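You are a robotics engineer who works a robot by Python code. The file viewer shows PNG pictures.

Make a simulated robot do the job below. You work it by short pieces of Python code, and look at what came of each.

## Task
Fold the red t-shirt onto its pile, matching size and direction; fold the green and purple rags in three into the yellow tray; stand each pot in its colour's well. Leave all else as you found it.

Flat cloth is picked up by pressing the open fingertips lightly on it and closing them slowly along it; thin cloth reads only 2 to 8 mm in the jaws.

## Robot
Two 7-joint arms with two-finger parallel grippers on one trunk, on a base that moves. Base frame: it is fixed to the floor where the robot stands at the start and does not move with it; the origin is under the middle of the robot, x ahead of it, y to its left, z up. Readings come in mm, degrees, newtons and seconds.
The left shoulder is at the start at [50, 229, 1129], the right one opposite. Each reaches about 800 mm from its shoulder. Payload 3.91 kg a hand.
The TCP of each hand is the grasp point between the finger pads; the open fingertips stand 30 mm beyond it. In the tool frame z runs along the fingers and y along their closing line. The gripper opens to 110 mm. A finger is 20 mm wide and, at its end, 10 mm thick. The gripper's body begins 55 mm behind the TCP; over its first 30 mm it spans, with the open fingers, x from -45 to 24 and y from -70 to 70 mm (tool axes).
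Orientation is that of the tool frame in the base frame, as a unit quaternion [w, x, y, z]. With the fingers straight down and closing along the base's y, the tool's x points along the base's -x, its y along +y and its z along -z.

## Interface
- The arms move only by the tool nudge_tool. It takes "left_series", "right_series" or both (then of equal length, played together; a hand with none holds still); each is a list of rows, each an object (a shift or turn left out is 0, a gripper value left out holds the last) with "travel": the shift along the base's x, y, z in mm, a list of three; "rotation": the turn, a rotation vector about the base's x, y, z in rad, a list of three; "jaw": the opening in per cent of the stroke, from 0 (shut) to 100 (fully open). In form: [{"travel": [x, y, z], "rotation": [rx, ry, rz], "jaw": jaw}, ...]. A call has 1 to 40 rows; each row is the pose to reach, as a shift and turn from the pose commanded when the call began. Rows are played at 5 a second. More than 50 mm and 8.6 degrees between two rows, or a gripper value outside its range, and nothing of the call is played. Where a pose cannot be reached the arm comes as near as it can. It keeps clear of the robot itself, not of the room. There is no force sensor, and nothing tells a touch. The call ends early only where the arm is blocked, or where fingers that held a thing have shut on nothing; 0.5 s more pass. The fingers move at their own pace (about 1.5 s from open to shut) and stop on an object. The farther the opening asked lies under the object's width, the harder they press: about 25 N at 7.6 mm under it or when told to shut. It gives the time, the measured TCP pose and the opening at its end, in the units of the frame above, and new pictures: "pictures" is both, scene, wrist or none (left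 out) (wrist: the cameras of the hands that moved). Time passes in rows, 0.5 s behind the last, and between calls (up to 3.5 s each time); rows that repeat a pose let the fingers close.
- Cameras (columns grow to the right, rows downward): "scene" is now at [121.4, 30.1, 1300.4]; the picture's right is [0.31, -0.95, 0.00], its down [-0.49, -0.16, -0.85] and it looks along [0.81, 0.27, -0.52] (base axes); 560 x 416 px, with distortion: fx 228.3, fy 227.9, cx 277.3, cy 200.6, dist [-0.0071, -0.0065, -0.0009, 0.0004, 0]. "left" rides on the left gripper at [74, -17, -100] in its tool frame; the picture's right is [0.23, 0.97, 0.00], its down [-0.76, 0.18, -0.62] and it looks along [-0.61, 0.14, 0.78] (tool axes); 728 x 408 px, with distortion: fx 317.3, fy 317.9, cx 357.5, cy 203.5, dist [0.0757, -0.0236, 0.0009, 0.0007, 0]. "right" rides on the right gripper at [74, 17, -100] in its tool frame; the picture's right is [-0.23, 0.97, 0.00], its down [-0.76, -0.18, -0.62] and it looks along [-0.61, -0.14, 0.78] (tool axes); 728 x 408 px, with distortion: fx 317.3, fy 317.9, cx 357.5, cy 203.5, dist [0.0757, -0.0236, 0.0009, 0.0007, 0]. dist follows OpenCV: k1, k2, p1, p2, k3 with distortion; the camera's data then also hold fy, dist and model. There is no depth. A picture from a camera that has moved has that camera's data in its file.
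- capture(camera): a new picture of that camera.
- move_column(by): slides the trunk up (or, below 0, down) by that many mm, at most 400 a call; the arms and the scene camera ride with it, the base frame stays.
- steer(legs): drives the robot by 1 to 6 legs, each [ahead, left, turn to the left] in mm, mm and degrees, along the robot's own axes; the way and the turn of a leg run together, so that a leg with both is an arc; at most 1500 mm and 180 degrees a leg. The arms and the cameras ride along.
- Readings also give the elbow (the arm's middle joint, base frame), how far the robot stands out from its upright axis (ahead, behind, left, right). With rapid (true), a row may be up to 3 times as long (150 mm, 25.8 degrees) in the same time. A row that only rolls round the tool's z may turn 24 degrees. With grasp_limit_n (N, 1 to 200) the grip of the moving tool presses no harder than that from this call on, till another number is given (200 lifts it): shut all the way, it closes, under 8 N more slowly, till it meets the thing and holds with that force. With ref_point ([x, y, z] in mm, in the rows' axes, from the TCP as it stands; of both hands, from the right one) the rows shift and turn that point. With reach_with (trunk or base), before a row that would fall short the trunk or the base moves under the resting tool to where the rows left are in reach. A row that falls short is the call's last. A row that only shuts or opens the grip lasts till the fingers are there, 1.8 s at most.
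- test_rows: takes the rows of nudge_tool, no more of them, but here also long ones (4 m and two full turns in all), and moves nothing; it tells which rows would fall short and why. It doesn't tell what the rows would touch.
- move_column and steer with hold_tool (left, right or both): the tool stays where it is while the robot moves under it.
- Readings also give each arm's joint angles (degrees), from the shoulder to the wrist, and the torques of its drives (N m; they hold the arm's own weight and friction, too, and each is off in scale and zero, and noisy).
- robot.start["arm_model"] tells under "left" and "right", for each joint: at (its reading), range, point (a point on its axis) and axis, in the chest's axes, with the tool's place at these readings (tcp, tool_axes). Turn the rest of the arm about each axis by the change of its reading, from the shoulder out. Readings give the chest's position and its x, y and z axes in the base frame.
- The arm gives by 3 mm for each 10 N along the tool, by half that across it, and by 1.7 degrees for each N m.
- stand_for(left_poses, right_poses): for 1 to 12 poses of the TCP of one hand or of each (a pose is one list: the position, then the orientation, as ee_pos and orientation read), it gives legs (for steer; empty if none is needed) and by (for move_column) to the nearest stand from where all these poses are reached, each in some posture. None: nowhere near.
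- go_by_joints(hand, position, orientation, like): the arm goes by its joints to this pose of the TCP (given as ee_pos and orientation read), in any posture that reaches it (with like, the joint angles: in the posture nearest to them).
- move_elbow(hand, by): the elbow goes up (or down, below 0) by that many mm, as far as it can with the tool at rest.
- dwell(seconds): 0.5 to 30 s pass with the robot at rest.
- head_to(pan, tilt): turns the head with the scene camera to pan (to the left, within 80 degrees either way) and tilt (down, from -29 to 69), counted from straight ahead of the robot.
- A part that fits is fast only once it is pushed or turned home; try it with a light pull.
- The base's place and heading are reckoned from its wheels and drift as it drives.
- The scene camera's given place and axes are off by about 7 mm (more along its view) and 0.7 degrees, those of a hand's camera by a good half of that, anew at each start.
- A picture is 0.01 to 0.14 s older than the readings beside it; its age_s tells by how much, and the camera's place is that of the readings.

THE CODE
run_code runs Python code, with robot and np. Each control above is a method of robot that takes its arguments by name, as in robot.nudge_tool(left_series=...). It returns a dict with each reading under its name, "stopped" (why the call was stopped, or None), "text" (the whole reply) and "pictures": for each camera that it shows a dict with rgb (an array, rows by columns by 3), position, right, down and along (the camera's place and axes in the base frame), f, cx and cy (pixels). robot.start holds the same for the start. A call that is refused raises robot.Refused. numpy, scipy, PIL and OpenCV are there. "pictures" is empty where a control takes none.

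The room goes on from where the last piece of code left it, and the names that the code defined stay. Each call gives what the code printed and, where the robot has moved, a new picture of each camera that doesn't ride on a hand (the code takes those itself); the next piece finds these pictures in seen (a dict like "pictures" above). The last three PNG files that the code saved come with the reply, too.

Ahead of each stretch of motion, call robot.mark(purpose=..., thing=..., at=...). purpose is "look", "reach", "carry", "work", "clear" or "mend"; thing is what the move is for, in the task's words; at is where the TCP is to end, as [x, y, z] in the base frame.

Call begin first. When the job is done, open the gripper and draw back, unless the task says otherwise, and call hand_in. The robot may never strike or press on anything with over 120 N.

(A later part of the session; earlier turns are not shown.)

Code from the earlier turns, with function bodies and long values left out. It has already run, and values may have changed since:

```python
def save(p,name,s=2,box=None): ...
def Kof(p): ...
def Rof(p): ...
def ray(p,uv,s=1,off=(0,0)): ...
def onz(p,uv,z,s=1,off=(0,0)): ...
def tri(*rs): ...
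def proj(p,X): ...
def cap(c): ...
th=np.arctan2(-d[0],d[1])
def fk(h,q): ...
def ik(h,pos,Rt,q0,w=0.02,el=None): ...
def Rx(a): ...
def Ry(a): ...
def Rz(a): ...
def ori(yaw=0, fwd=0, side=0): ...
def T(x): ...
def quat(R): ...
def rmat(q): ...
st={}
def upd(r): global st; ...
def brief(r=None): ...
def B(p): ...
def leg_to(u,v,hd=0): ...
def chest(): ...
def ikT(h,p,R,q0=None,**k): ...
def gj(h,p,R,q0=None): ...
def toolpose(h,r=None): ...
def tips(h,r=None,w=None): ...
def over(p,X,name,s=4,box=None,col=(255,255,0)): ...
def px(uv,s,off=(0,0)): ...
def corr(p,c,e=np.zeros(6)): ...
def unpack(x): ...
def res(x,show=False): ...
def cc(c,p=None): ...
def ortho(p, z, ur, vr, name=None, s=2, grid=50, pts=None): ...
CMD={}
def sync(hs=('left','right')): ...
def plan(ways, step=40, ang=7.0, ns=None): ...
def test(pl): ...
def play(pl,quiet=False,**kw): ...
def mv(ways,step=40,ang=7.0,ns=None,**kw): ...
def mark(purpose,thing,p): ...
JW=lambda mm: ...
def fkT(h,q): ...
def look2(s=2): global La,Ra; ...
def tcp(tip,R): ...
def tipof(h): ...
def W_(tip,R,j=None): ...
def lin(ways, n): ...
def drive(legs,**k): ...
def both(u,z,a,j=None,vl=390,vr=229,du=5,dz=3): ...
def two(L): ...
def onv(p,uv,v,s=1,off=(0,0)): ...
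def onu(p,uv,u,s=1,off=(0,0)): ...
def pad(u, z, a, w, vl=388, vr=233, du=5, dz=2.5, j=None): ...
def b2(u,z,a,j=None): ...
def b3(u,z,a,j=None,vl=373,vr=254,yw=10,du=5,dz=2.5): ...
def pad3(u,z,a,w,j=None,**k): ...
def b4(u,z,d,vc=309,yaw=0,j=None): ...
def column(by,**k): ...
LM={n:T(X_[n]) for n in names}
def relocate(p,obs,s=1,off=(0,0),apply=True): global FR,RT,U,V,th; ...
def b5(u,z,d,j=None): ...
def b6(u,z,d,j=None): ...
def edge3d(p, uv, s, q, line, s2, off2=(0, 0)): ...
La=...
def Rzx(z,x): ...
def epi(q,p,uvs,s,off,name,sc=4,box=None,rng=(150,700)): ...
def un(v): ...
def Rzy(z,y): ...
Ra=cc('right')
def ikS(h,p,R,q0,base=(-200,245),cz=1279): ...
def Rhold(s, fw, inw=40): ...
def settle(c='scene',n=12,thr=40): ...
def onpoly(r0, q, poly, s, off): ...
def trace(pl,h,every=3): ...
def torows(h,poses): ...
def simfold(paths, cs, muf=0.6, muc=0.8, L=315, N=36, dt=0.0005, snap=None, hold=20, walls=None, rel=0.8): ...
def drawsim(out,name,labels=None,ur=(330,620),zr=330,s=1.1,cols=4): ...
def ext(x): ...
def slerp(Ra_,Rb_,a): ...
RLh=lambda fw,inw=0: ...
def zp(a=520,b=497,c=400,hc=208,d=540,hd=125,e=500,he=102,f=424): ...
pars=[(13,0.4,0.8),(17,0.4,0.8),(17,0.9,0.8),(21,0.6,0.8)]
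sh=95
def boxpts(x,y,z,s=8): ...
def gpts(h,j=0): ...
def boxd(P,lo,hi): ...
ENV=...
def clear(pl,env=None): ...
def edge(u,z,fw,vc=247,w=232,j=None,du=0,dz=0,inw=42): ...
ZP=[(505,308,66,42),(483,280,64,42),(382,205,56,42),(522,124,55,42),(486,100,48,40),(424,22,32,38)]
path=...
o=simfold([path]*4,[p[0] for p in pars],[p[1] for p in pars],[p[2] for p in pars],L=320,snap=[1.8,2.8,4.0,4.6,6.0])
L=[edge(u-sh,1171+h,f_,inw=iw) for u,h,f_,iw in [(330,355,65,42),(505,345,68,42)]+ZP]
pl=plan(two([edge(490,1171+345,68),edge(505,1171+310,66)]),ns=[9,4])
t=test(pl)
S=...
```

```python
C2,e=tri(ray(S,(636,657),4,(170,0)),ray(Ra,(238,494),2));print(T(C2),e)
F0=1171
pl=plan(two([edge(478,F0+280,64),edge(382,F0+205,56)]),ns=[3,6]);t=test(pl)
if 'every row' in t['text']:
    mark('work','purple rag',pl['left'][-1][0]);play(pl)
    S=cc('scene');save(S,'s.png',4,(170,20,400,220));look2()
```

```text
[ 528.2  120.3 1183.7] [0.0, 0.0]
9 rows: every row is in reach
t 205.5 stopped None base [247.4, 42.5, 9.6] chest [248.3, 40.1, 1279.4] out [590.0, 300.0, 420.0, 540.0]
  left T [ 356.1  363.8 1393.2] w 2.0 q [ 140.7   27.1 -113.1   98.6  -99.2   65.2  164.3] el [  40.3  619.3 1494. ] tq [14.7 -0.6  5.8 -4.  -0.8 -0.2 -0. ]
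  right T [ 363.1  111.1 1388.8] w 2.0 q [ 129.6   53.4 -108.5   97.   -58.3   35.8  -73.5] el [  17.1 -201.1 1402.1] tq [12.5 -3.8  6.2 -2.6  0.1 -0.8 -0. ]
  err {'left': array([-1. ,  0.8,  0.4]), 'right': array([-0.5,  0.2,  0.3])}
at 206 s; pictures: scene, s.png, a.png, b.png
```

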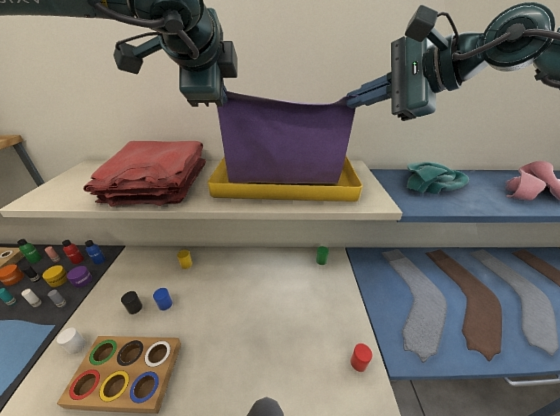

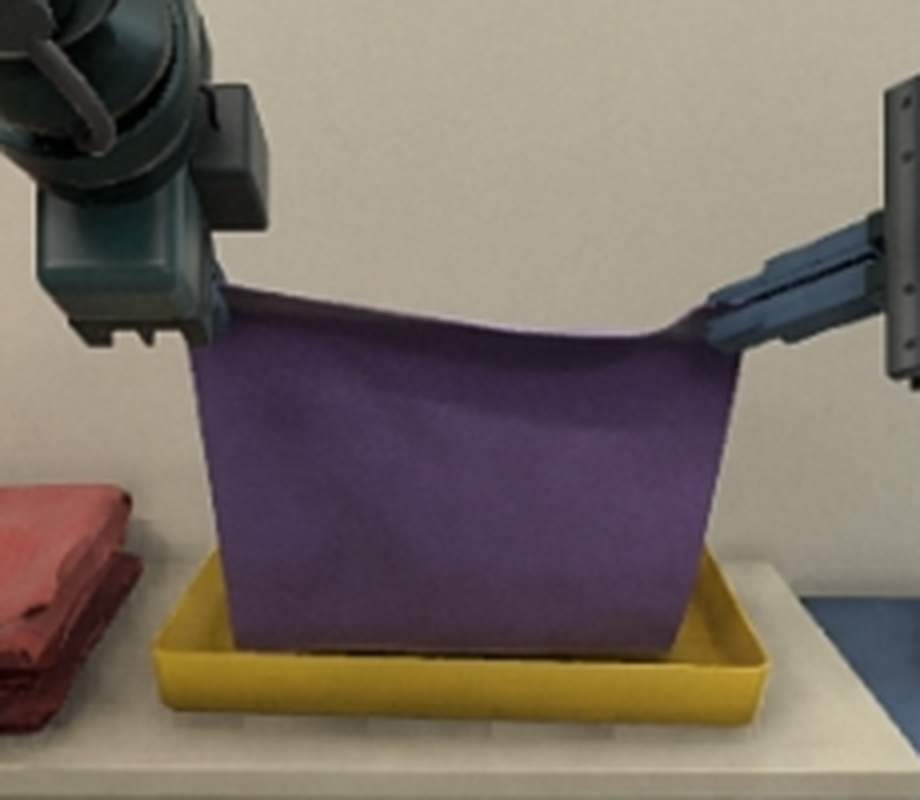

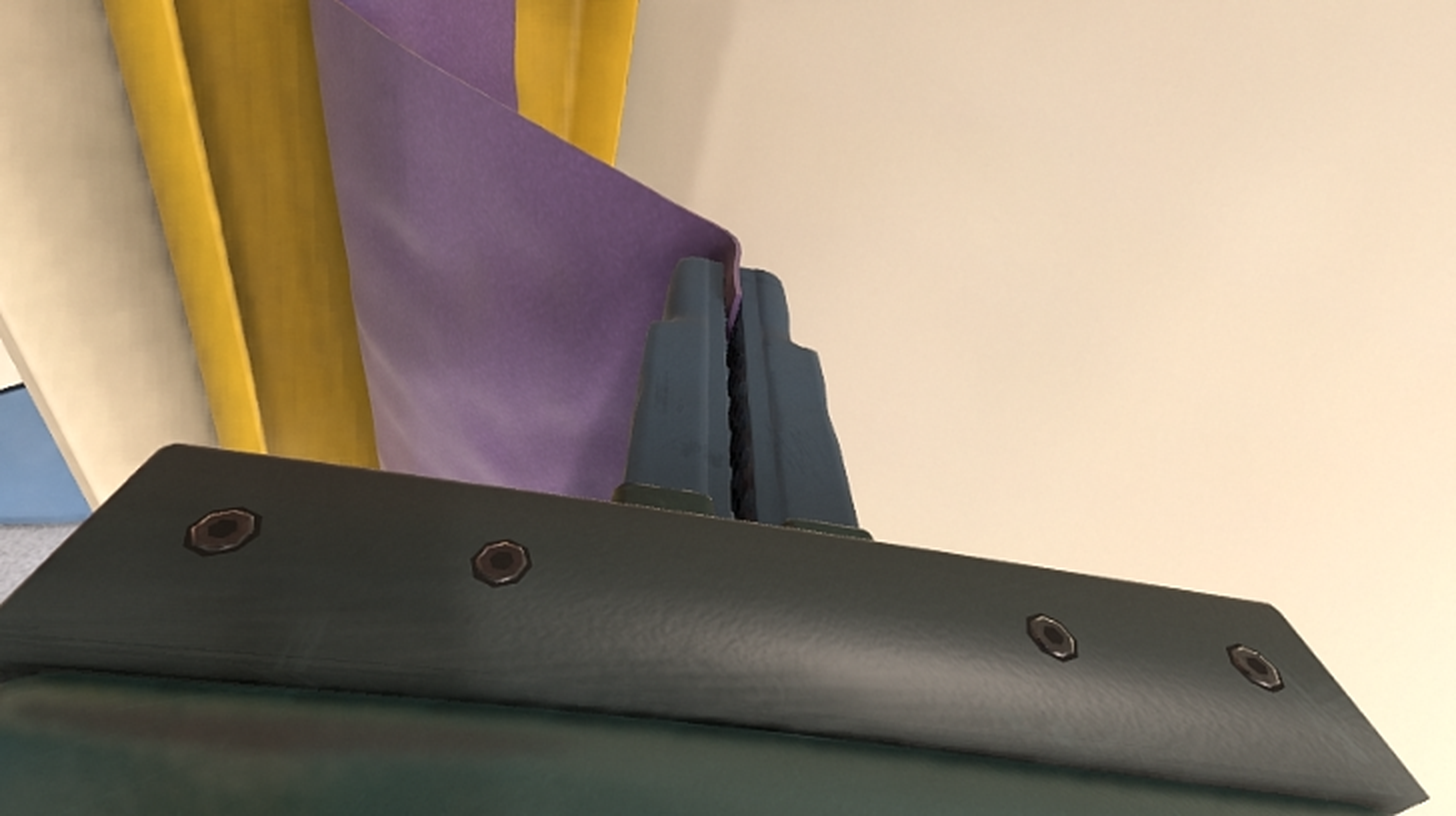

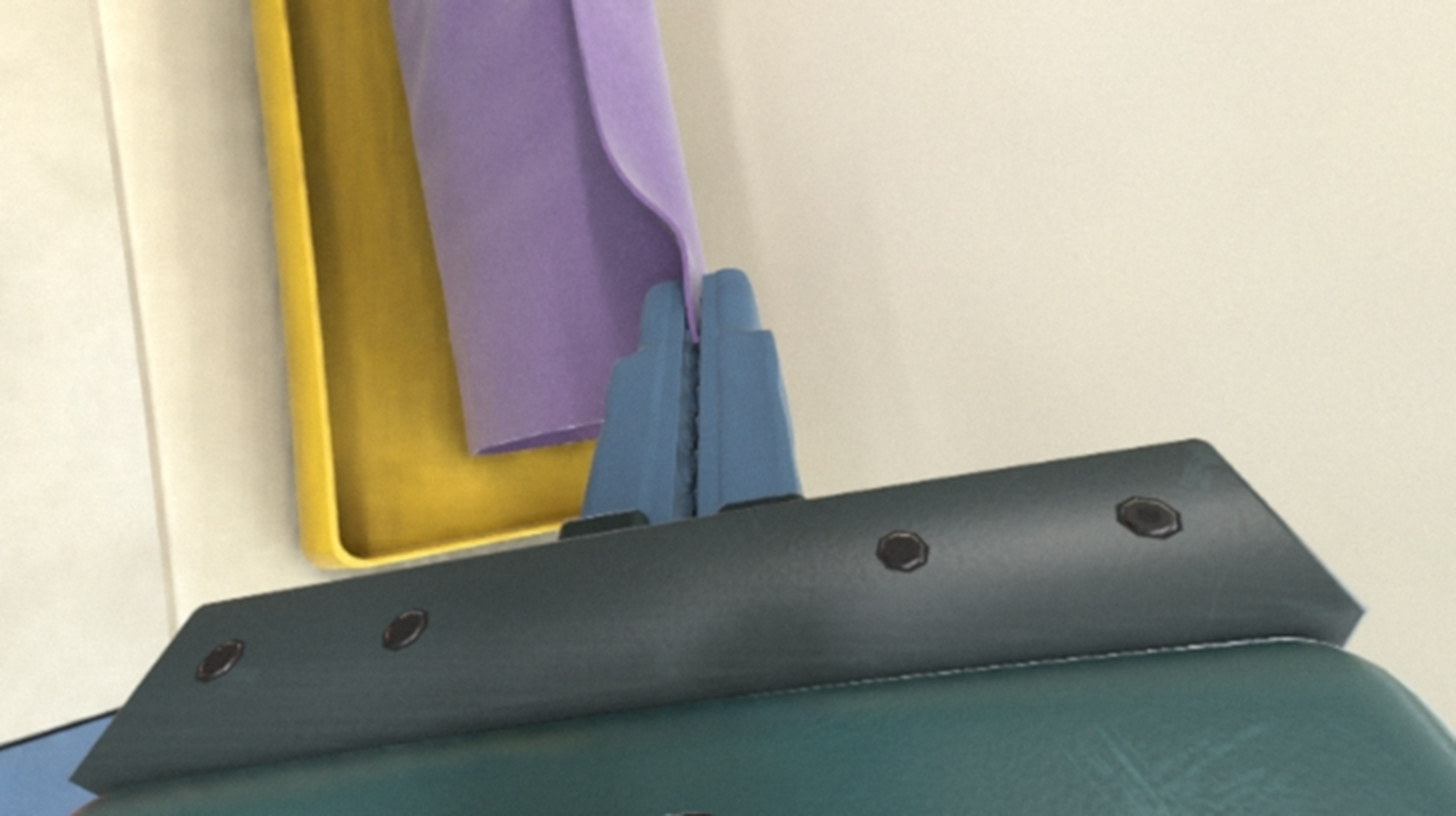

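```python
for uv in [(516,5),(516,60),(518,108),(577,10),(570,135)]: print('L',uv,onz(La,uv,1172,2))
for uv in [(312,5),(350,290),(380,465)]: print('L bend',uv,onz(La,uv,1182,2))
for uv in [(392,20),(430,220),(472,455)]: print('R bend',uv,onz(Ra,uv,1182,2))
for uv in [(595,438),(520,452)]: print('R side',uv,onz(Ra,uv,1172,2))
print(tri(ray(S,(672,652),4,(170,20)),ray(Ra,(472,455),2)));print(T(tri(ray(S,(672,652),4,(170,20)),ray(Ra,(472,455),2))[0]))
```

```text
L (516, 5) [ 928.1  260.8 1172. ]
L (516, 60) [ 932.4  238.5 1172. ]
L (518, 108) [ 937.8  217.3 1172. ]
L (577, 10) [ 967.9  266.6 1172. ]
L (570, 135) [ 979.3  206.7 1172. ]
L bend (312, 5) [ 830.1  243.2 1182. ]
L bend (350, 290) [ 845.9  134.2 1182. ]
L bend (380, 465) [ 867.2   23.3 1182. ]
R bend (392, 20) [ 836.2  207.3 1182. ]
R bend (430, 220) [ 854.9  110.7 1182. ]
R bend (472, 455) [ 876.7   -2.1 1182. ]
R side (595, 438) [ 955.1   12.7 1172. ]
R side (520, 452) [ 907.3    2.1 1172. ]
(array([ 876.6,   -2.7, 1181.8]), [0.6, 0.6])
[ 419.1  118.  1181.8]
at 206 s; pictures: none, as the robot has not moved
```

```python
oz=lambda p,uv,z,s=2,off=(0,0): T(onz(p,uv,z,s,off)).round(0)
for uv in [(516,5),(516,60),(518,108),(577,10),(570,135)]: print('L',uv,oz(La,uv,1172))
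for uv in [(312,5),(350,290),(380,465)]: print('L bend',uv,oz(La,uv,1182))
for uv in [(392,20),(430,220),(472,455)]: print('R bend',uv,oz(Ra,uv,1182))
path=[(0,507,330,24),(0.8,507,330,24),(1.2,507,310,24),(1.8,478,280,26),(3.0,382,205,34),(3.6,382,205,34),(4.8,522,124,35),(5.4,486,100,42),(6.6,426,22,58),(6.9,426,22,58)]
o=simfold([path]*4,[13,16,19,22],0.6,0.8,L=320,snap=[3.5,4.8,5.4,6.8]);drawsim(o,'s.png')
for t_,X in o.items(): print(t_,[ext(x) for x in X])
```

```text
L (516, 5) [ 514.  369. 1172.]
L (516, 60) [ 514.  347. 1172.]
L (518, 108) [ 516.  325. 1172.]
L (577, 10) [ 554.  368. 1172.]
L (570, 135) [ 555.  307. 1172.]
L bend (312, 5) [ 414.  368. 1182.]
L bend (350, 290) [ 412.  258. 1182.]
L bend (380, 465) [ 414.  145. 1182.]
R bend (392, 20) [ 414.  332. 1182.]
R bend (430, 220) [ 417.  233. 1182.]
R bend (472, 455) [ 419.  119. 1182.]
3.5 [([510, 367], 215), ([514, 367], 215), ([516, 367], 215), ([510, 367], 215)]
4.8 [([511, 412, 522, 507], 134), ([515, 417, 523, 507], 134), ([517, 419, 524, 507], 134), ([512, 413, 524, 507], 134)]
5.4 [([511, 412, 513, 472], 112), ([515, 418, 517, 472], 112), ([517, 421, 520, 472], 112), ([511, 419, 519, 472], 112)]
6.8 [([510, 411, 509, 416], 37), ([514, 415, 509, 416], 37), ([515, 416, 508, 416], 37), ([509, 410, 504, 416], 37)]
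7.7 [([510, 410, 511, 404], 14), ([514, 413, 513, 408], 16), ([515, 415, 513, 414], 19), ([509, 410, 515, 428], 21)]
at 206 s; pictures: s.png
```

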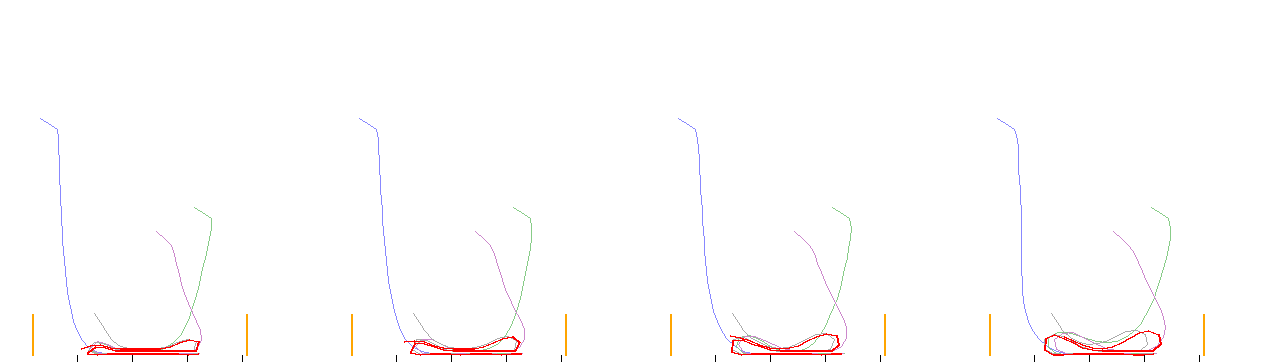

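```python
pl=lin(two([edge(524,F0+123,55,du=-1)]),[7]);t=test(pl)
if 'every row' in t['text']:
    mark('work','purple rag',pl['left'][-1][0]);play(pl)
    S=cc('scene');save(S,'s.png',5,(190,80,380,220));look2()
```

```text
7 rows: every row is in reach
t 208.8 stopped None base [247.4, 42.4, 9.6] chest [247.8, 40.0, 1279.0] out [730.0, 300.0, 370.0, 460.0]
  left T [ 497.3  363.4 1311.4] w 2.0 q [ 121.3   16.2 -116.6   69.9 -103.8   51.7  154. ] el [ 117.3  564.8 1428.9] tq [20.3  0.2  5.8 -3.5 -0.6 -0.4 -0. ]
  right T [ 504.4  111.  1307.5] w 2.0 q [ 105.8   35.7  -98.3   61.2  -46.3   38.8 -101.7] el [ 112.8 -127.  1348. ] tq [17.7 -0.3  5.5 -1.4  0.3 -0.7 -0. ]
  err {'left': array([-1.1,  0.4,  0.2]), 'right': array([-1.4,  0.1,  0.7])}
at 209 s; pictures: scene, s.png, a.png, b.png
```

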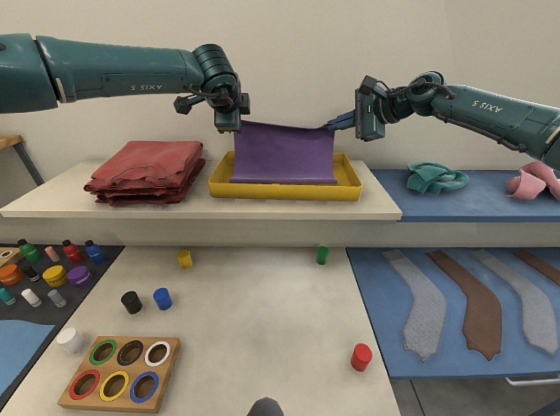

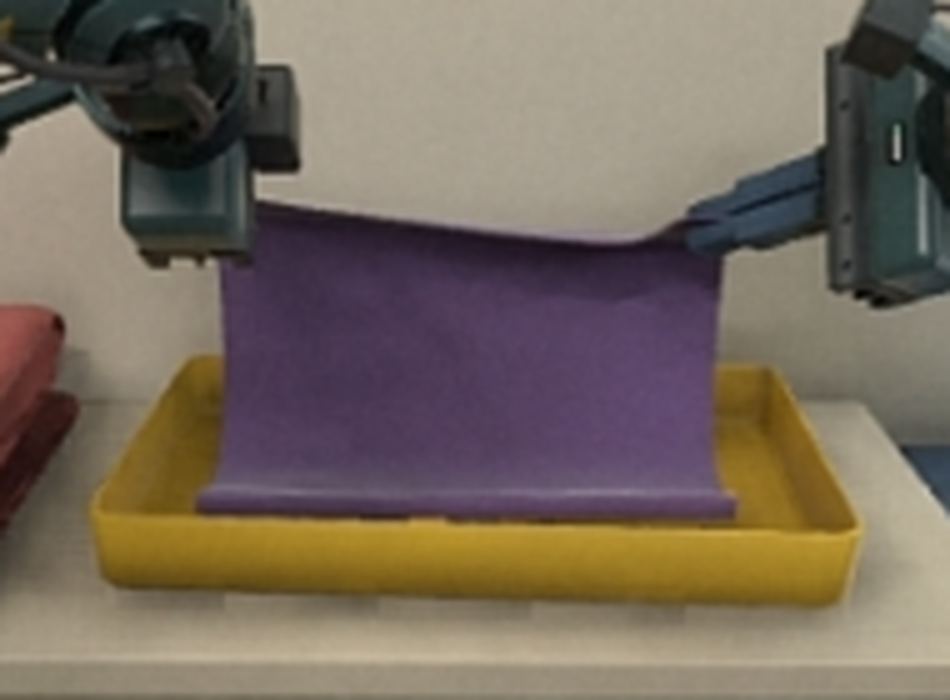

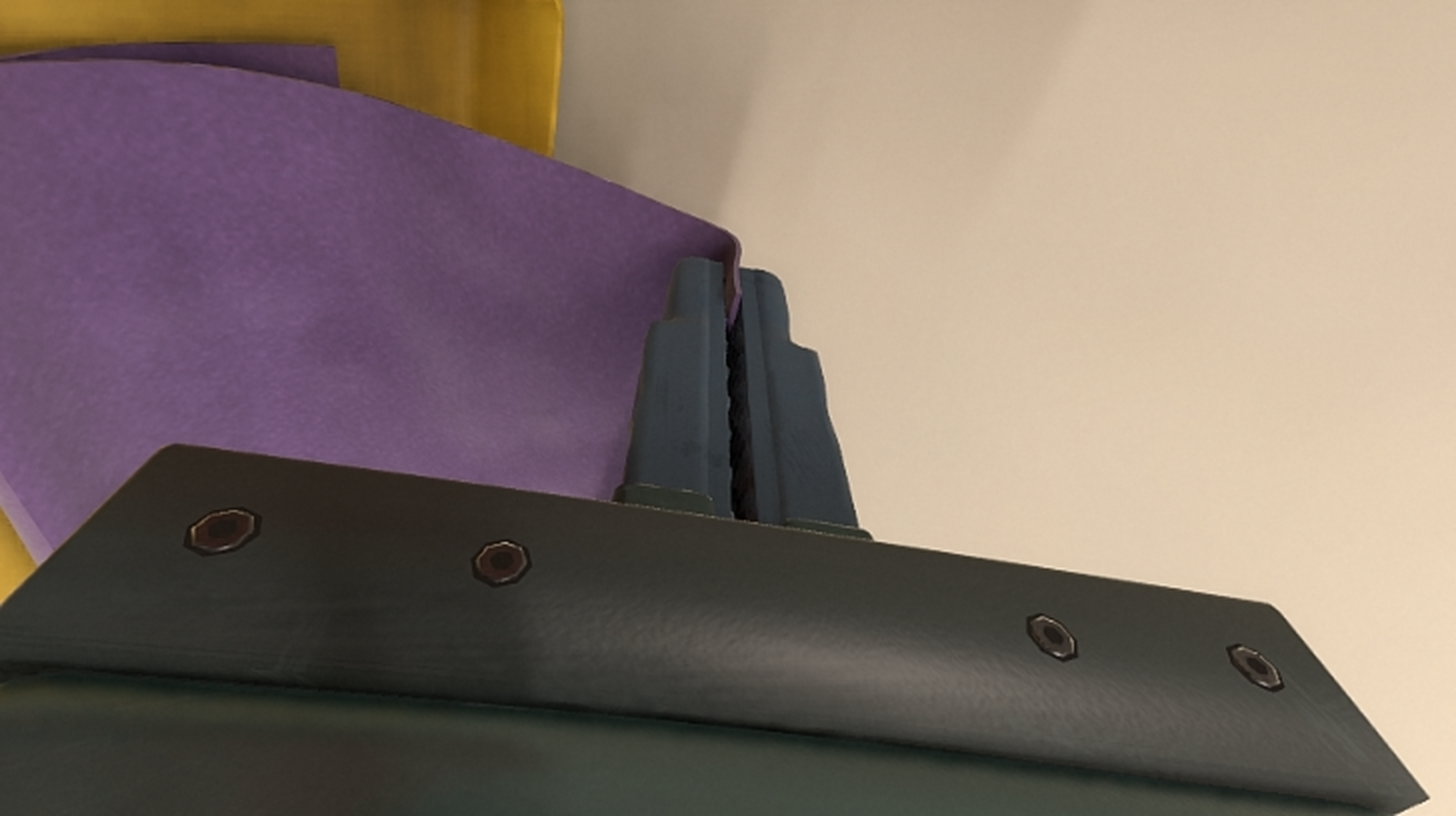

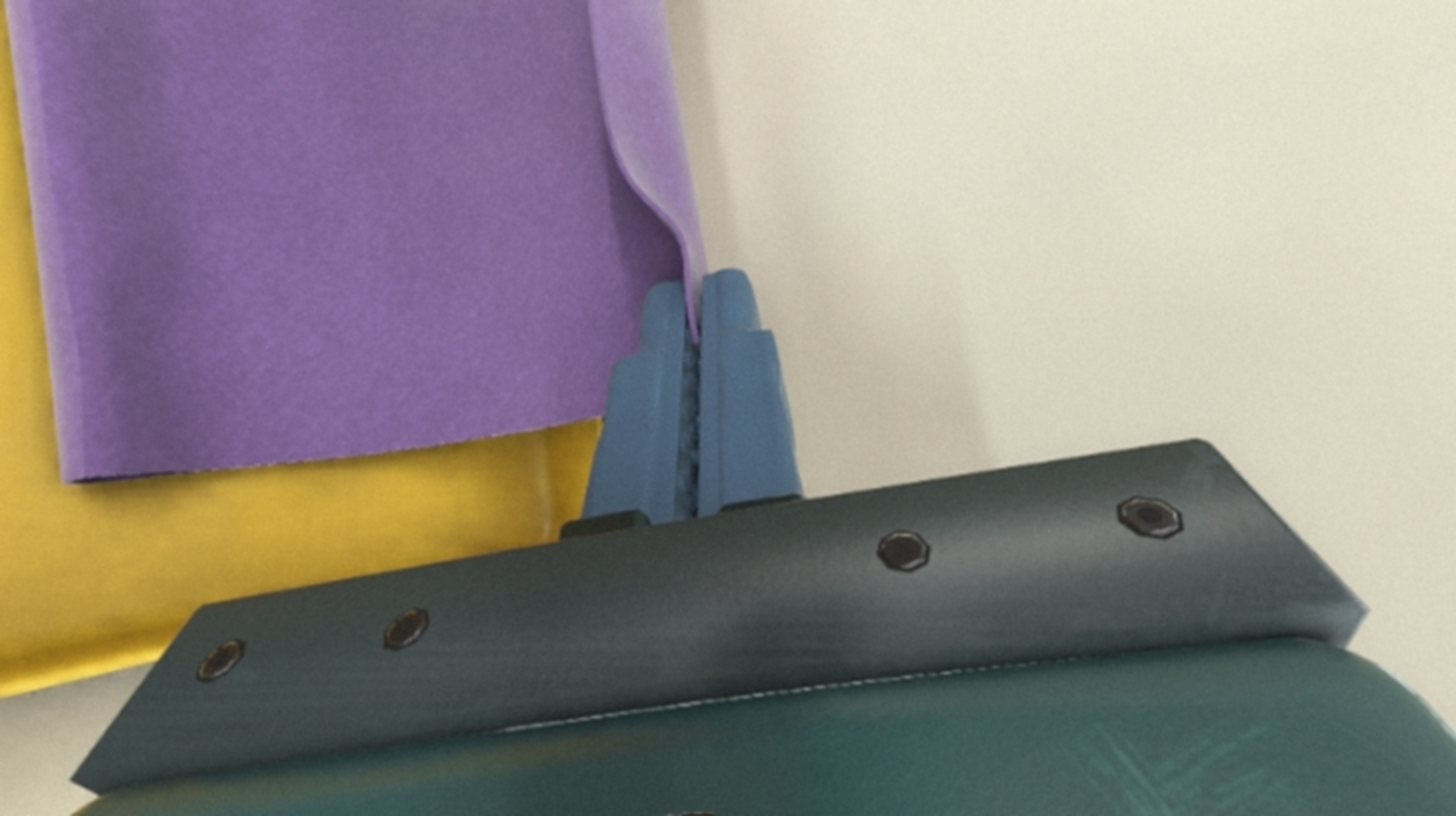

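```python
print('free corner',oz(La,(334,46),1172),oz(La,(338,84),1172))
print('fold',oz(Ra,(62,483),1179),oz(Ra,(35,220),1179),oz(Ra,(10,10),1179),oz(La,(30,560),1179))
X,e=tri(ray(S,(737,497),5,(190,80)),ray(Ra,(78,478),2));print('fold top R',T(X),e)
print(onu(S,(205,492),420,5,(190,80)),onu(S,(737,497),420,5,(190,80)))
```

```text
free corner [ 515.  377. 1172.] [ 515.  368. 1172.]
fold [ 424.  118. 1179.] [ 424.  180. 1179.] [ 423.  232. 1179.] [ 419.  262. 1179.]
fold top R [ 426.1  118.2 1187.4] [0.3, 0.3]
[ 420.   378.3 1191.5] [ 420.   120.2 1190.6]
at 209 s; pictures: none, as the robot has not moved
```

```python
pl=plan(two([edge(496,F0+98,48,inw=40,du=-2),edge(436,F0+27,34,inw=34,du=-2,w=233)]),ns=[3,7]);t=test(pl);clear(pl)
if 'every row' in t['text']:
    mark('work','purple rag',pl['left'][-1][0]);play(pl)
    S=cc('scene');save(S,'s.png',5,(190,80,380,220));look2()
```

```text
10 rows: every row is in reach
left {'shelf': (46, 10), 'rimF': (33, 10), 'rimL': (32, 10), 'pile': (31, 10)}
right {'shelf': (37, 10), 'rimF': (10, 10), 'rimR': (8, 10)}
t 211.9 stopped None base [247.4, 42.4, 9.6] chest [248.0, 40.0, 1279.5] out [640.0, 300.0, 400.0, 490.0]
  left T [ 416.2  363.8 1223.8] w 2.0 q [ 120.2   20.7 -116.5   82.6  -90.1   61.9  152.3] el [ 114.2  588.5 1420.9] tq [20.  -0.1  6.4 -3.1 -0.4 -0.1 -0. ]
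  right T [ 421.3  114.1 1219.6] w 2.0 q [ 115.7   41.7 -116.7   83.6  -54.5   38.9  -72.2] el [  82.7 -155.4 1376.9] tq [15.1 -1.9  5.8 -2.1  0.1 -0.6 -0.1]
  err {'left': array([-1. ,  0.3,  0.9]), 'right': array([-0.8,  0.4,  1. ])}
at 212 s; pictures: scene, s.png, a.png, b.png
```

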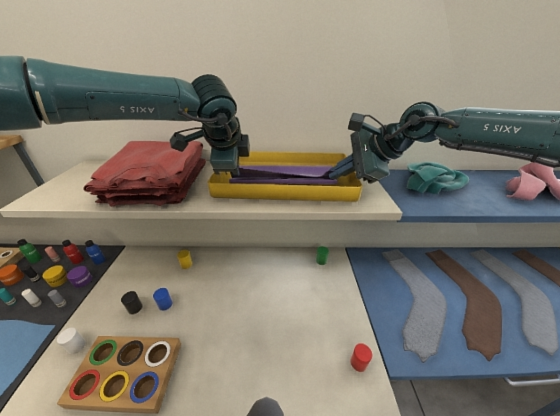

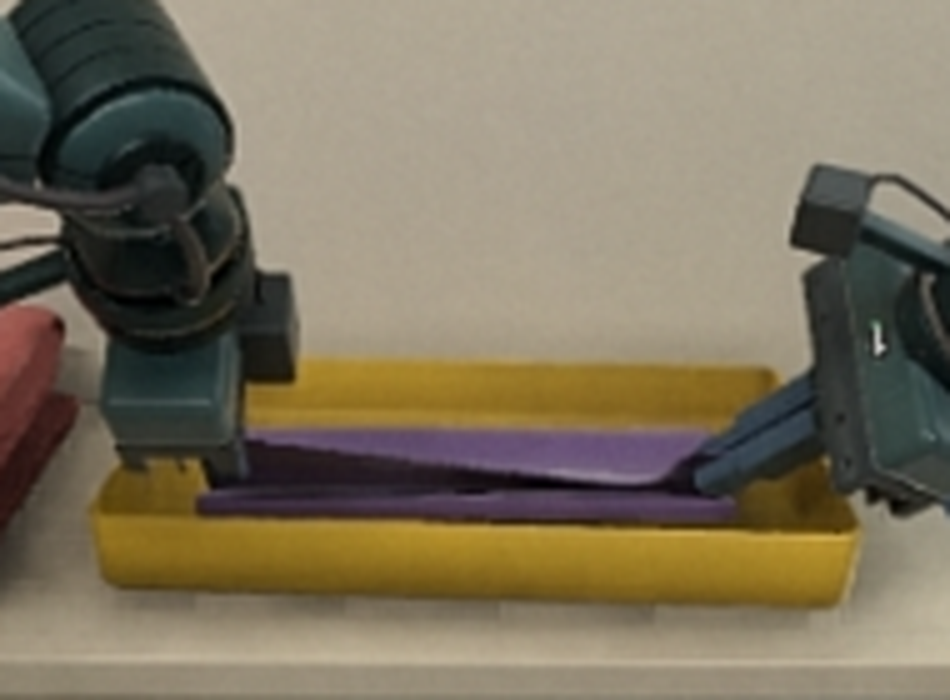

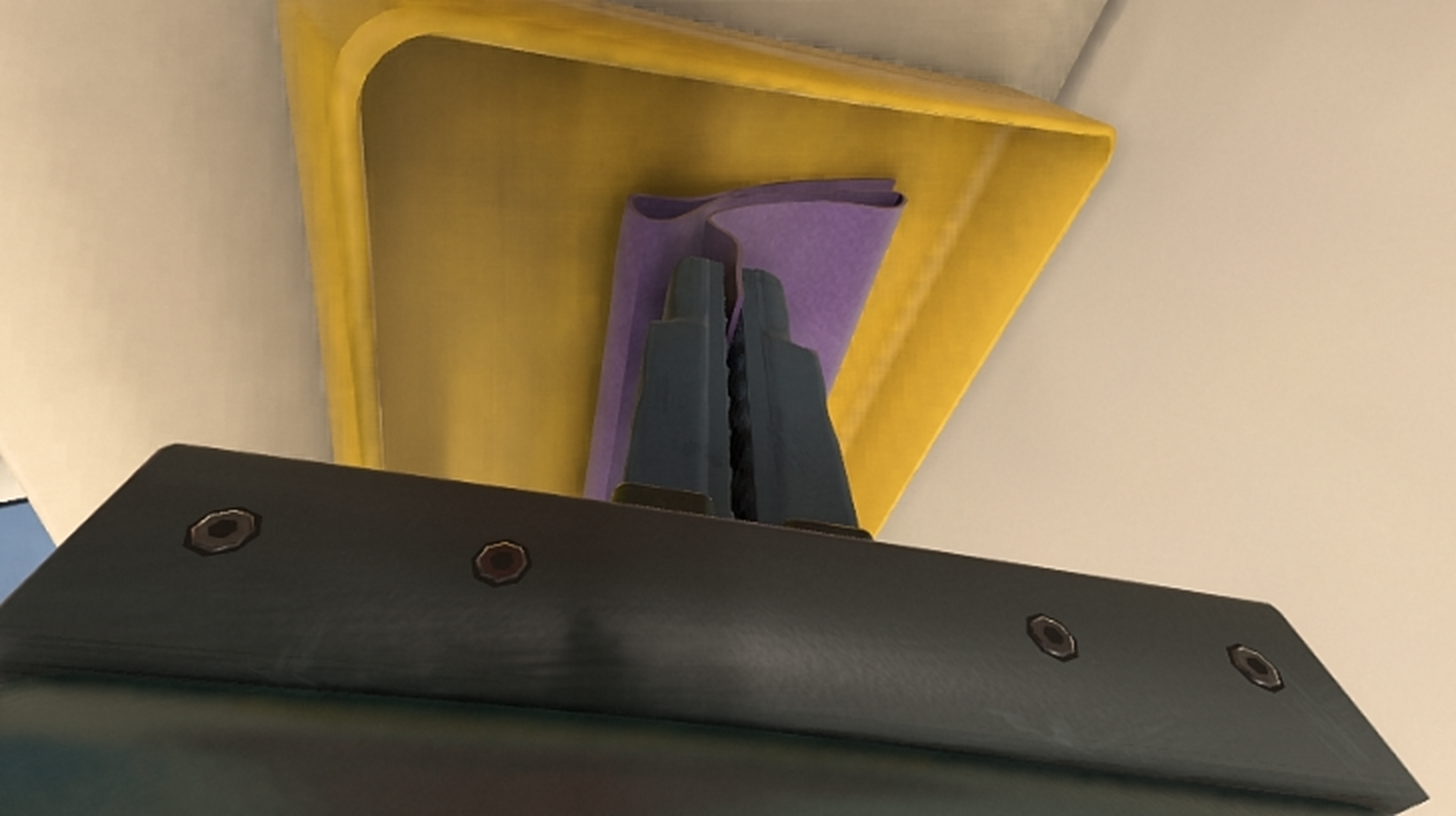

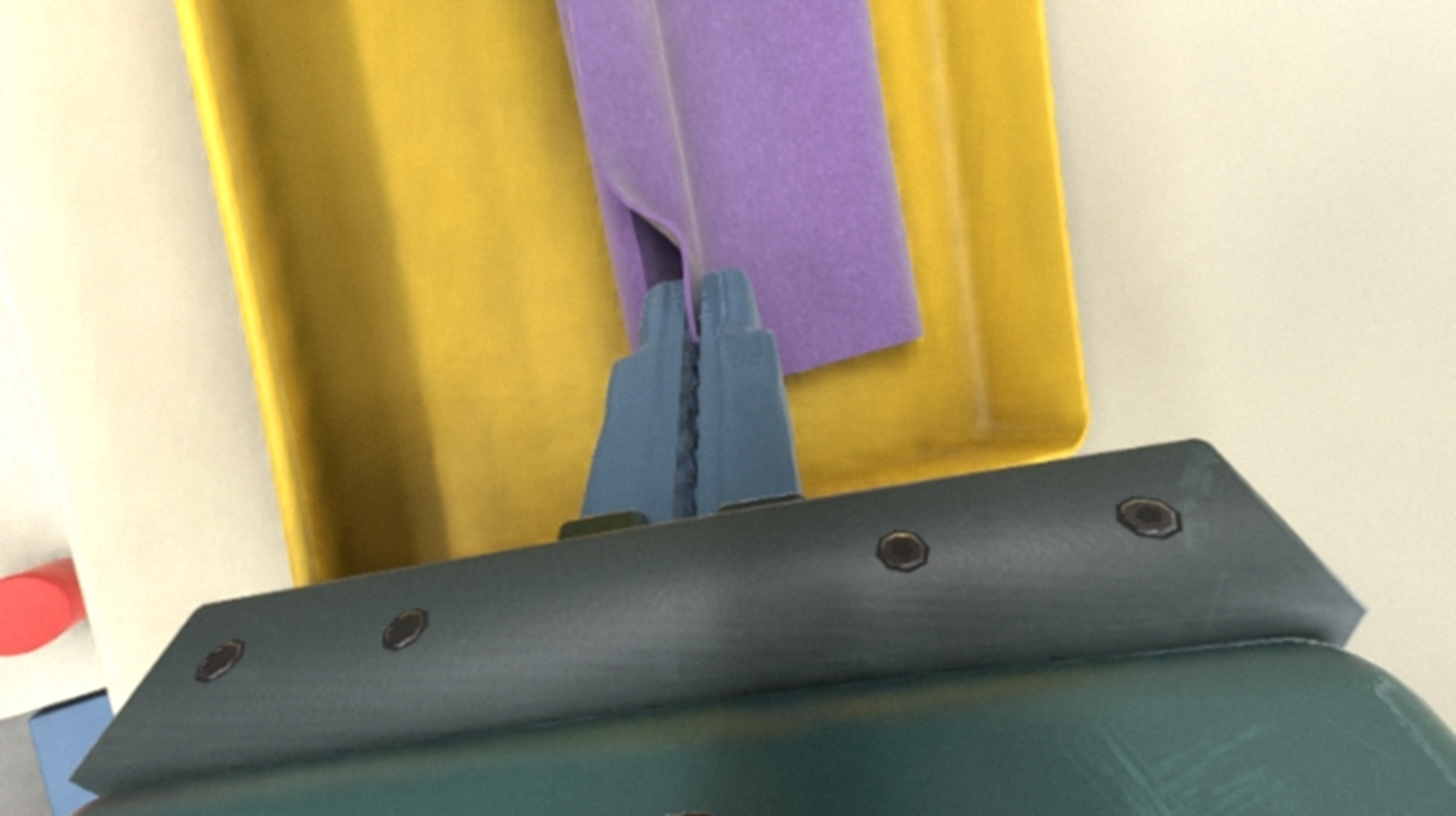

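```python
print('fold2',oz(La,(905,198),1180),oz(La,(832,390),1180),oz(Ra,(921,338),1180),oz(Ra,(870,10),1180),'fold1',oz(La,(626,205),1180),oz(La,(585,490),1180),oz(Ra,(628,345),1180),'free',oz(La,(893,180),1172))
ways={}
for h in('left','right'):
    R=CMD[h][1];tp=tipof(h)
    ways[h]=[W_(tp+[0,0,2],R,JW(16)),W_(tp+[0,0,2],R,JW(16)),W_(tp-28*R[:,2]+[-6,0,0],R,JW(16)),W_(tp-80*R[:,2]+[-15,0,25],R,JW(20))]
pl=lin(ways,[1,1,3,3]);t=test(pl);clear(pl)
if 'every row' in t['text']:
    mark('clear','purple rag',pl['left'][-1][0]);play(pl)
    S=cc('scene');save(S,'s.png',5,(190,80,380,220));look2()
```

```text
fold2 [ 510.  376. 1180.] [ 515.  303. 1180.] [ 519.  114. 1180.] [ 519.  214. 1180.] fold1 [ 417.  378. 1180.] [ 417.  289. 1180.] [ 422.  127. 1180.] free [ 512.  378. 1172.]
8 rows: every row is in reach
left {'shelf': (43, 1), 'rimF': (26, 4), 'rimL': (32, 2), 'pile': (33, 2)}
right {'shelf': (35, 2), 'rimF': (11, 2), 'rimR': (10, 2)}
t 214.1 stopped None base [247.4, 42.5, 9.6] chest [248.4, 40.2, 1279.4] out [600.0, 300.0, 410.0, 530.0]
  left T [ 356.8  364.1 1314.4] w 18.9 q [ 132.    24.6 -112.2   90.3  -82.5   71.3  152.7] el [  73.9  607.6 1468.1] tq [16.9 -0.6  6.  -3.2 -0.5 -0.3  0.1]
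  right T [ 369.3   69.6 1298.9] w 20.3 q [ 127.5   52.  -115.4   91.8  -54.4   49.6  -69.3] el [  27.2 -196.8 1396.9] tq [12.9 -3.9  5.9 -2.4  0.2 -0.6 -0.1]
  err {'left': array([-0.7,  0.6,  0.2]), 'right': array([-0.7,  0.6,  0.3])}
at 214 s; pictures: scene, s.png, a.png, b.png
```

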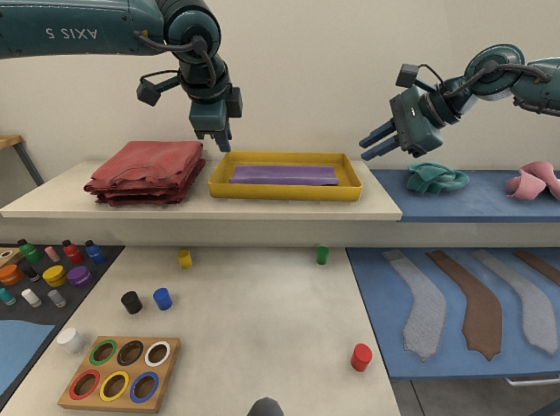

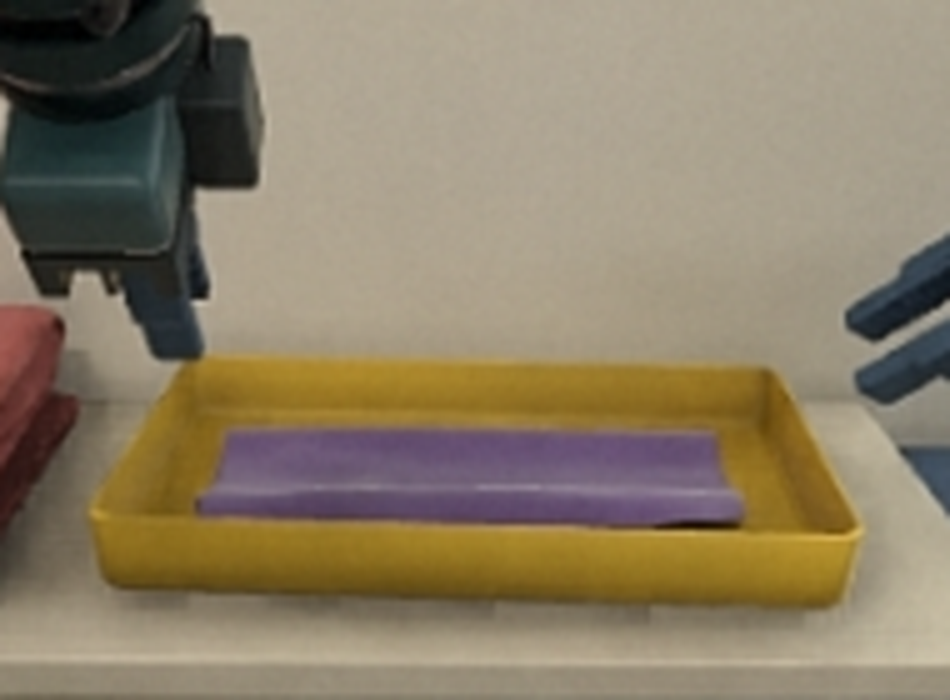

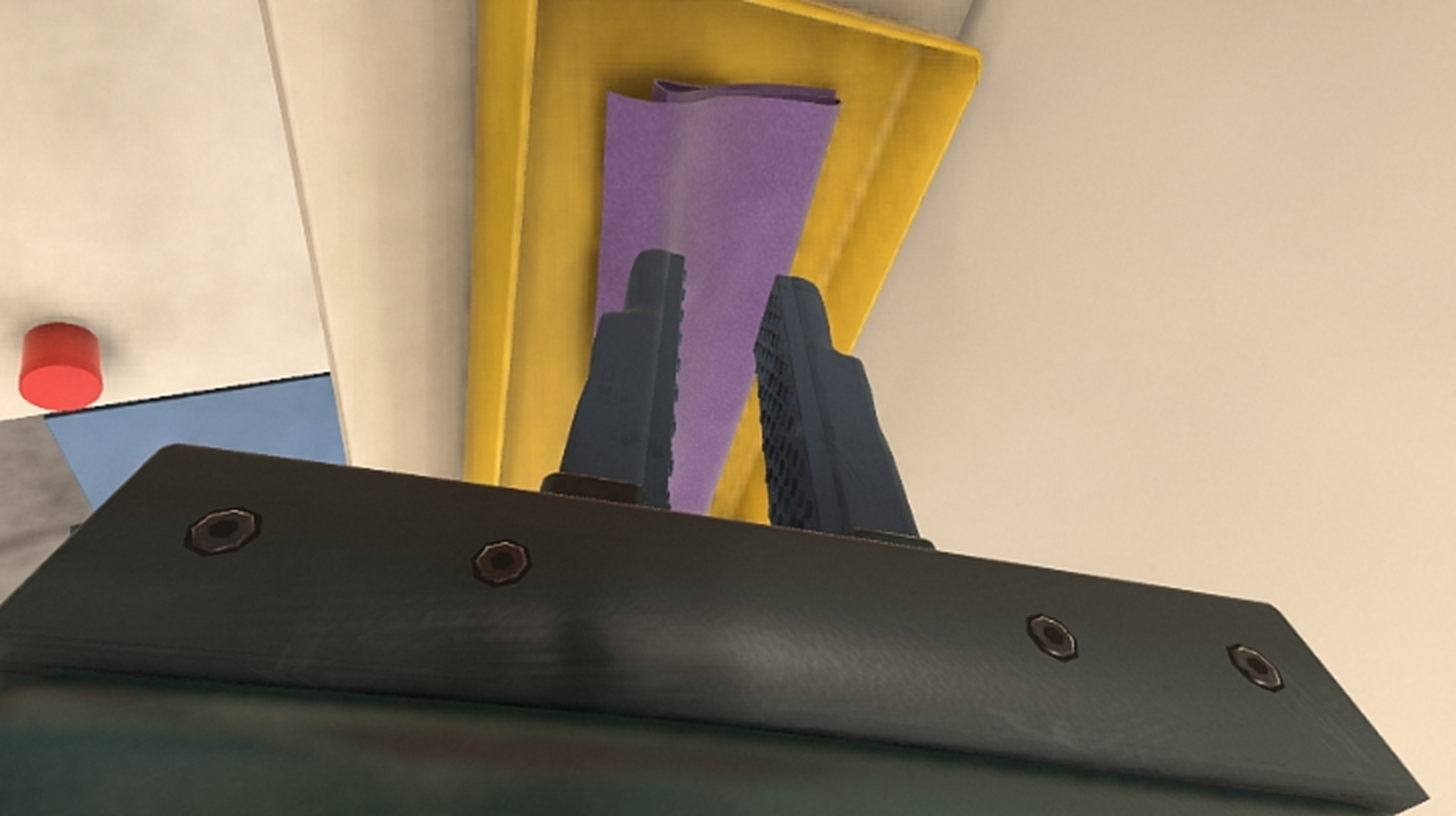

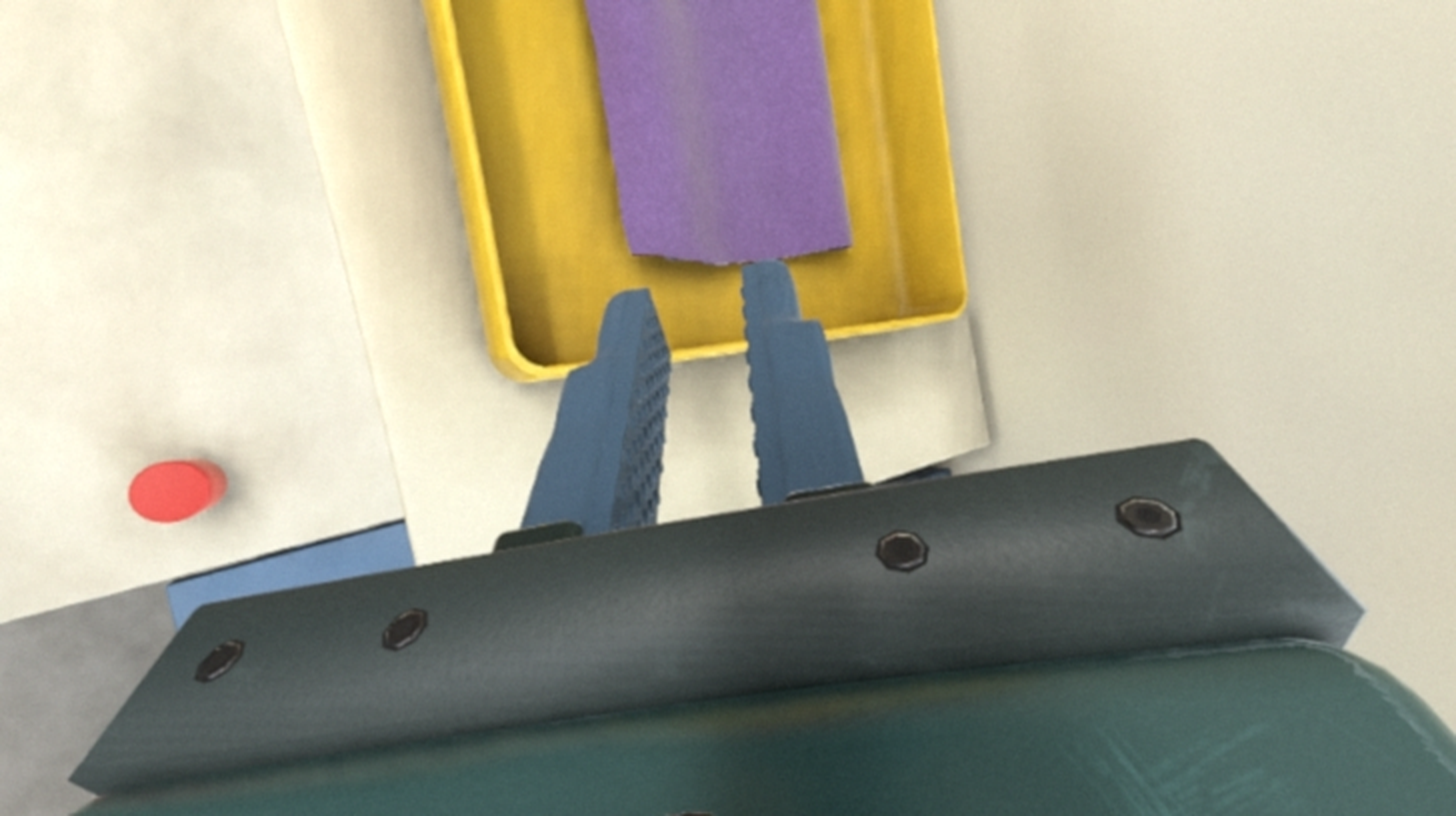

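```python
print('L top edge',oz(La,(608,92),1173),oz(La,(597,320),1173),'fold1',oz(La,(654,83),1179),'fold2',oz(La,(840,101),1180),oz(La,(712,505),1180),'free',oz(La,(835,90),1172))
print('R top',oz(Ra,(631,254),1175),oz(Ra,(587,5),1175),'fold2',oz(Ra,(851,246),1180),oz(Ra,(818,5),1180))
save(La,'a.png',8,(290,25,440,85));save(Ra,'b.png',8,(300,100,440,150))
```

```text
L top edge [ 404.  373. 1173.] [ 410.  280. 1173.] fold1 [ 418.  378. 1179.] fold2 [ 509.  378. 1180.] [ 510.  123. 1180.] free [ 512.  380. 1172.]
R top [ 409.  122. 1175.] [ 412.  214. 1175.] fold2 [ 513.  115. 1180.] [ 517.  219. 1180.]
at 214 s; pictures: a.png, b.png
```

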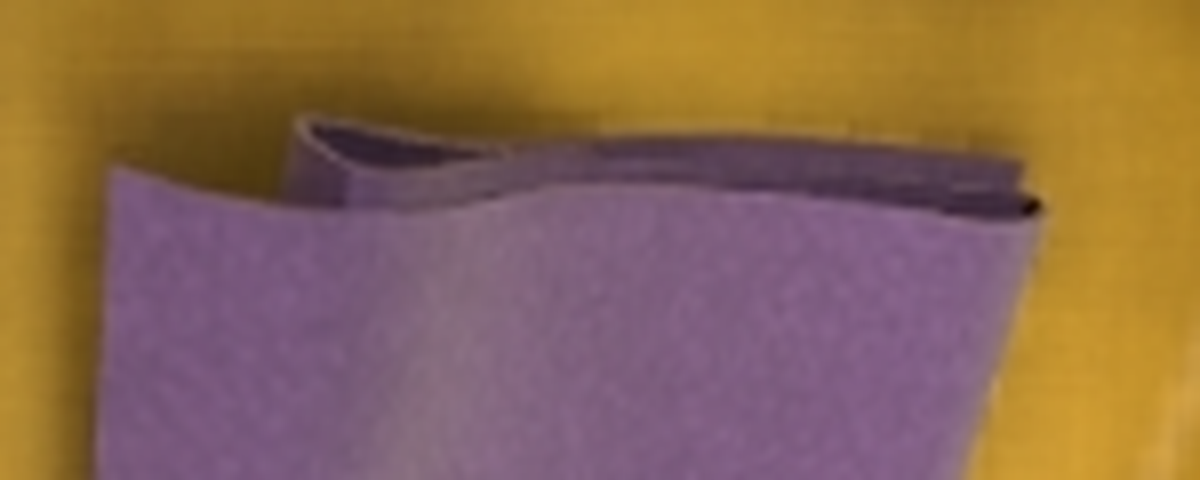

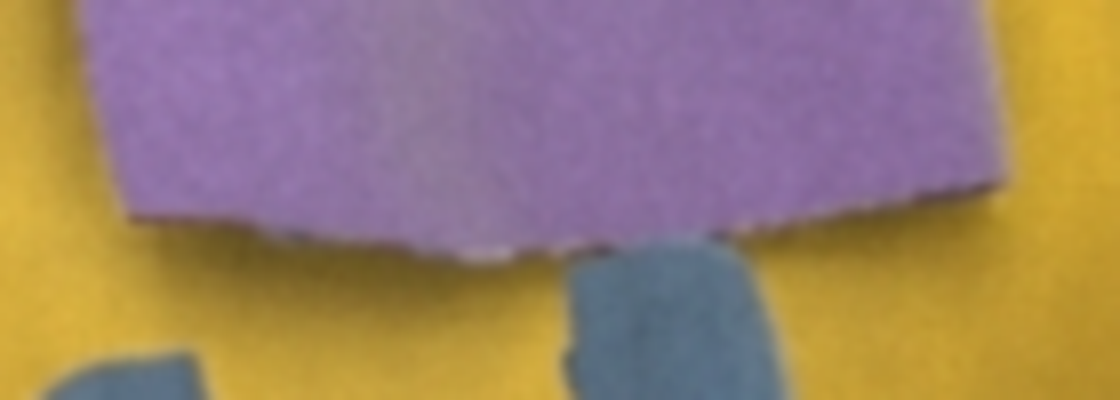

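```python
RRw=Rzx([0.7,0.62,-0.35],[0,0,1])
L=[(W_([250,430,1270],slerp(CMD['left'][1],ori(180,15),0.4),JW(35)),W_([250,80,1260],slerp(CMD['right'][1],RRw,0.4),JW(30))),
   (W_([190,520,1060],ori(180,15),JW(45)),W_([210,110,1080],RRw,JW(38)))]
pl=plan(two(L),ang=8.3,step=42);t=test(pl);clear(pl);trace(pl,'left',5);trace(pl,'right',5)
```

```text
12 rows: every row is in reach
left {}
right {}
5 [ 138.   47. -109.  117.  -76.   78.  120.] 0.0 el [  10.  708. 1443.] wr [ 152.  444. 1466.]
10 [ 130.   64. -117.  132.  -87.   76.   81.] 0.0 el [ -20.  763. 1371.] wr [ 130.  503. 1354.]
12 [ 121.   66. -126.  133. -100.   70.   67.] 0.0 el [ -18.  771. 1341.] wr [ 133.  520. 1273.]
5 [ 140.   78. -122.  127.  -70.   42.  -32.] 0.0 el [ -83. -265. 1333.] wr [ 131.  -60. 1381.]
10 [ 126.   89. -136.  143. -125.   20.   22.] 0.0 el [-121. -274. 1277.] wr [  69.  -44. 1241.]
12 [   2.   77.  -30.  141. -164.   20.   48.] 0.1 el [-123. -264. 1201.] wr [  56.  -27. 1157.]
at 214 s; pictures: scene
```

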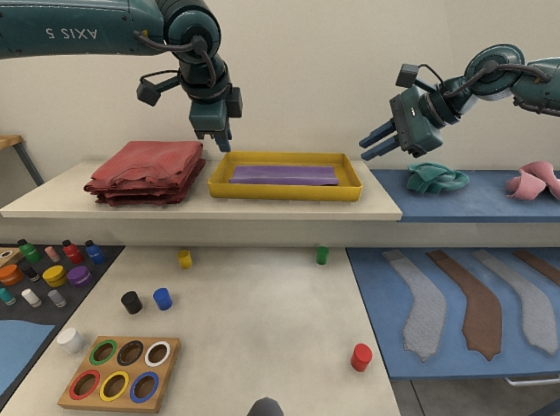

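```python
RRw=Rzx([0.62,0.62,-0.48],[0,0,1])
L=[(W_([260,430,1270],slerp(CMD['left'][1],ori(180,15),0.4),JW(35)),W_([330,100,1265],slerp(CMD['right'][1],RRw,0.4),JW(30))),
   (W_([240,520,1020],ori(180,15),JW(45)),W_([280,150,1240],RRw,JW(38)))]
pl=plan(two(L),ang=8.3,step=42);t=test(pl);clear(pl);trace(pl,'left',6);trace(pl,'right',6)
if 'every row' in t['text']:
    mark('clear','purple rag',pl['left'][-1][0]);play(pl)
    mark('look','green rag',pl['left'][-1][0]);r=upd(robot.head_to(pan=75,tilt=30))
    S=cc('scene');save(S,'s.png',2.5)
```

```text
13 rows: every row is in reach
left {'shelf': (4, 13), 'pile': (14, 13)}
right {}
6 [ 137.   49. -110.  116.  -77.   78.  111.] 0.0 el [  10.  715. 1434.] wr [ 163.  457. 1459.]
12 [ 119.   59. -124.  124.  -97.   66.   70.] 0.0 el [  12.  752. 1353.] wr [ 179.  514. 1278.]
13 [ 114.   59. -128.  122. -103.   62.   65.] 0.0 el [  21.  750. 1339.] wr [ 183.  520. 1233.]
6 [ 135.   61. -124.  112.  -62.   36.  -34.] 0.0 el [ -20. -229. 1387.] wr [ 207.  -32. 1391.]
12 [ 143.   61. -135.  128.  -93.   21.   24.] 0.0 el [ -33. -228. 1401.] wr [ 151.    5. 1352.]
13 [ 140.   61. -132.  130. -104.   22.   38.] 0.0 el [ -27. -229. 1396.] wr [ 143.   14. 1346.]
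t 217.2 stopped None base [247.4, 42.5, 9.6] chest [248.0, 40.4, 1280.2] out [500.0, 300.0, 560.0, 570.0]
  left T [ 231.5  520.8 1049.5] w 43.7 q [ 110.1   59.5 -123.3  121.7 -103.7   64.2   64.3] el [  18.5  753.8 1328.9] tq [13.8 -1.8  6.8 -0.2 -0.2 -0.1  0.1]
  right T [ 260.5  131.8 1255.3] w 37.3 q [ 132.2   64.5 -122.7  130.1 -102.9   26.9   34.3] el [ -23.3 -236.  1372. ] tq [ 9.4 -3.6  5.  -1.9 -0.2 -0.7 -0.1]
  err {'left': array([-0.7,  0.8,  0.5]), 'right': array([-0.9,  0.4,  0.9])}
at 219 s; pictures: scene, s.png
```

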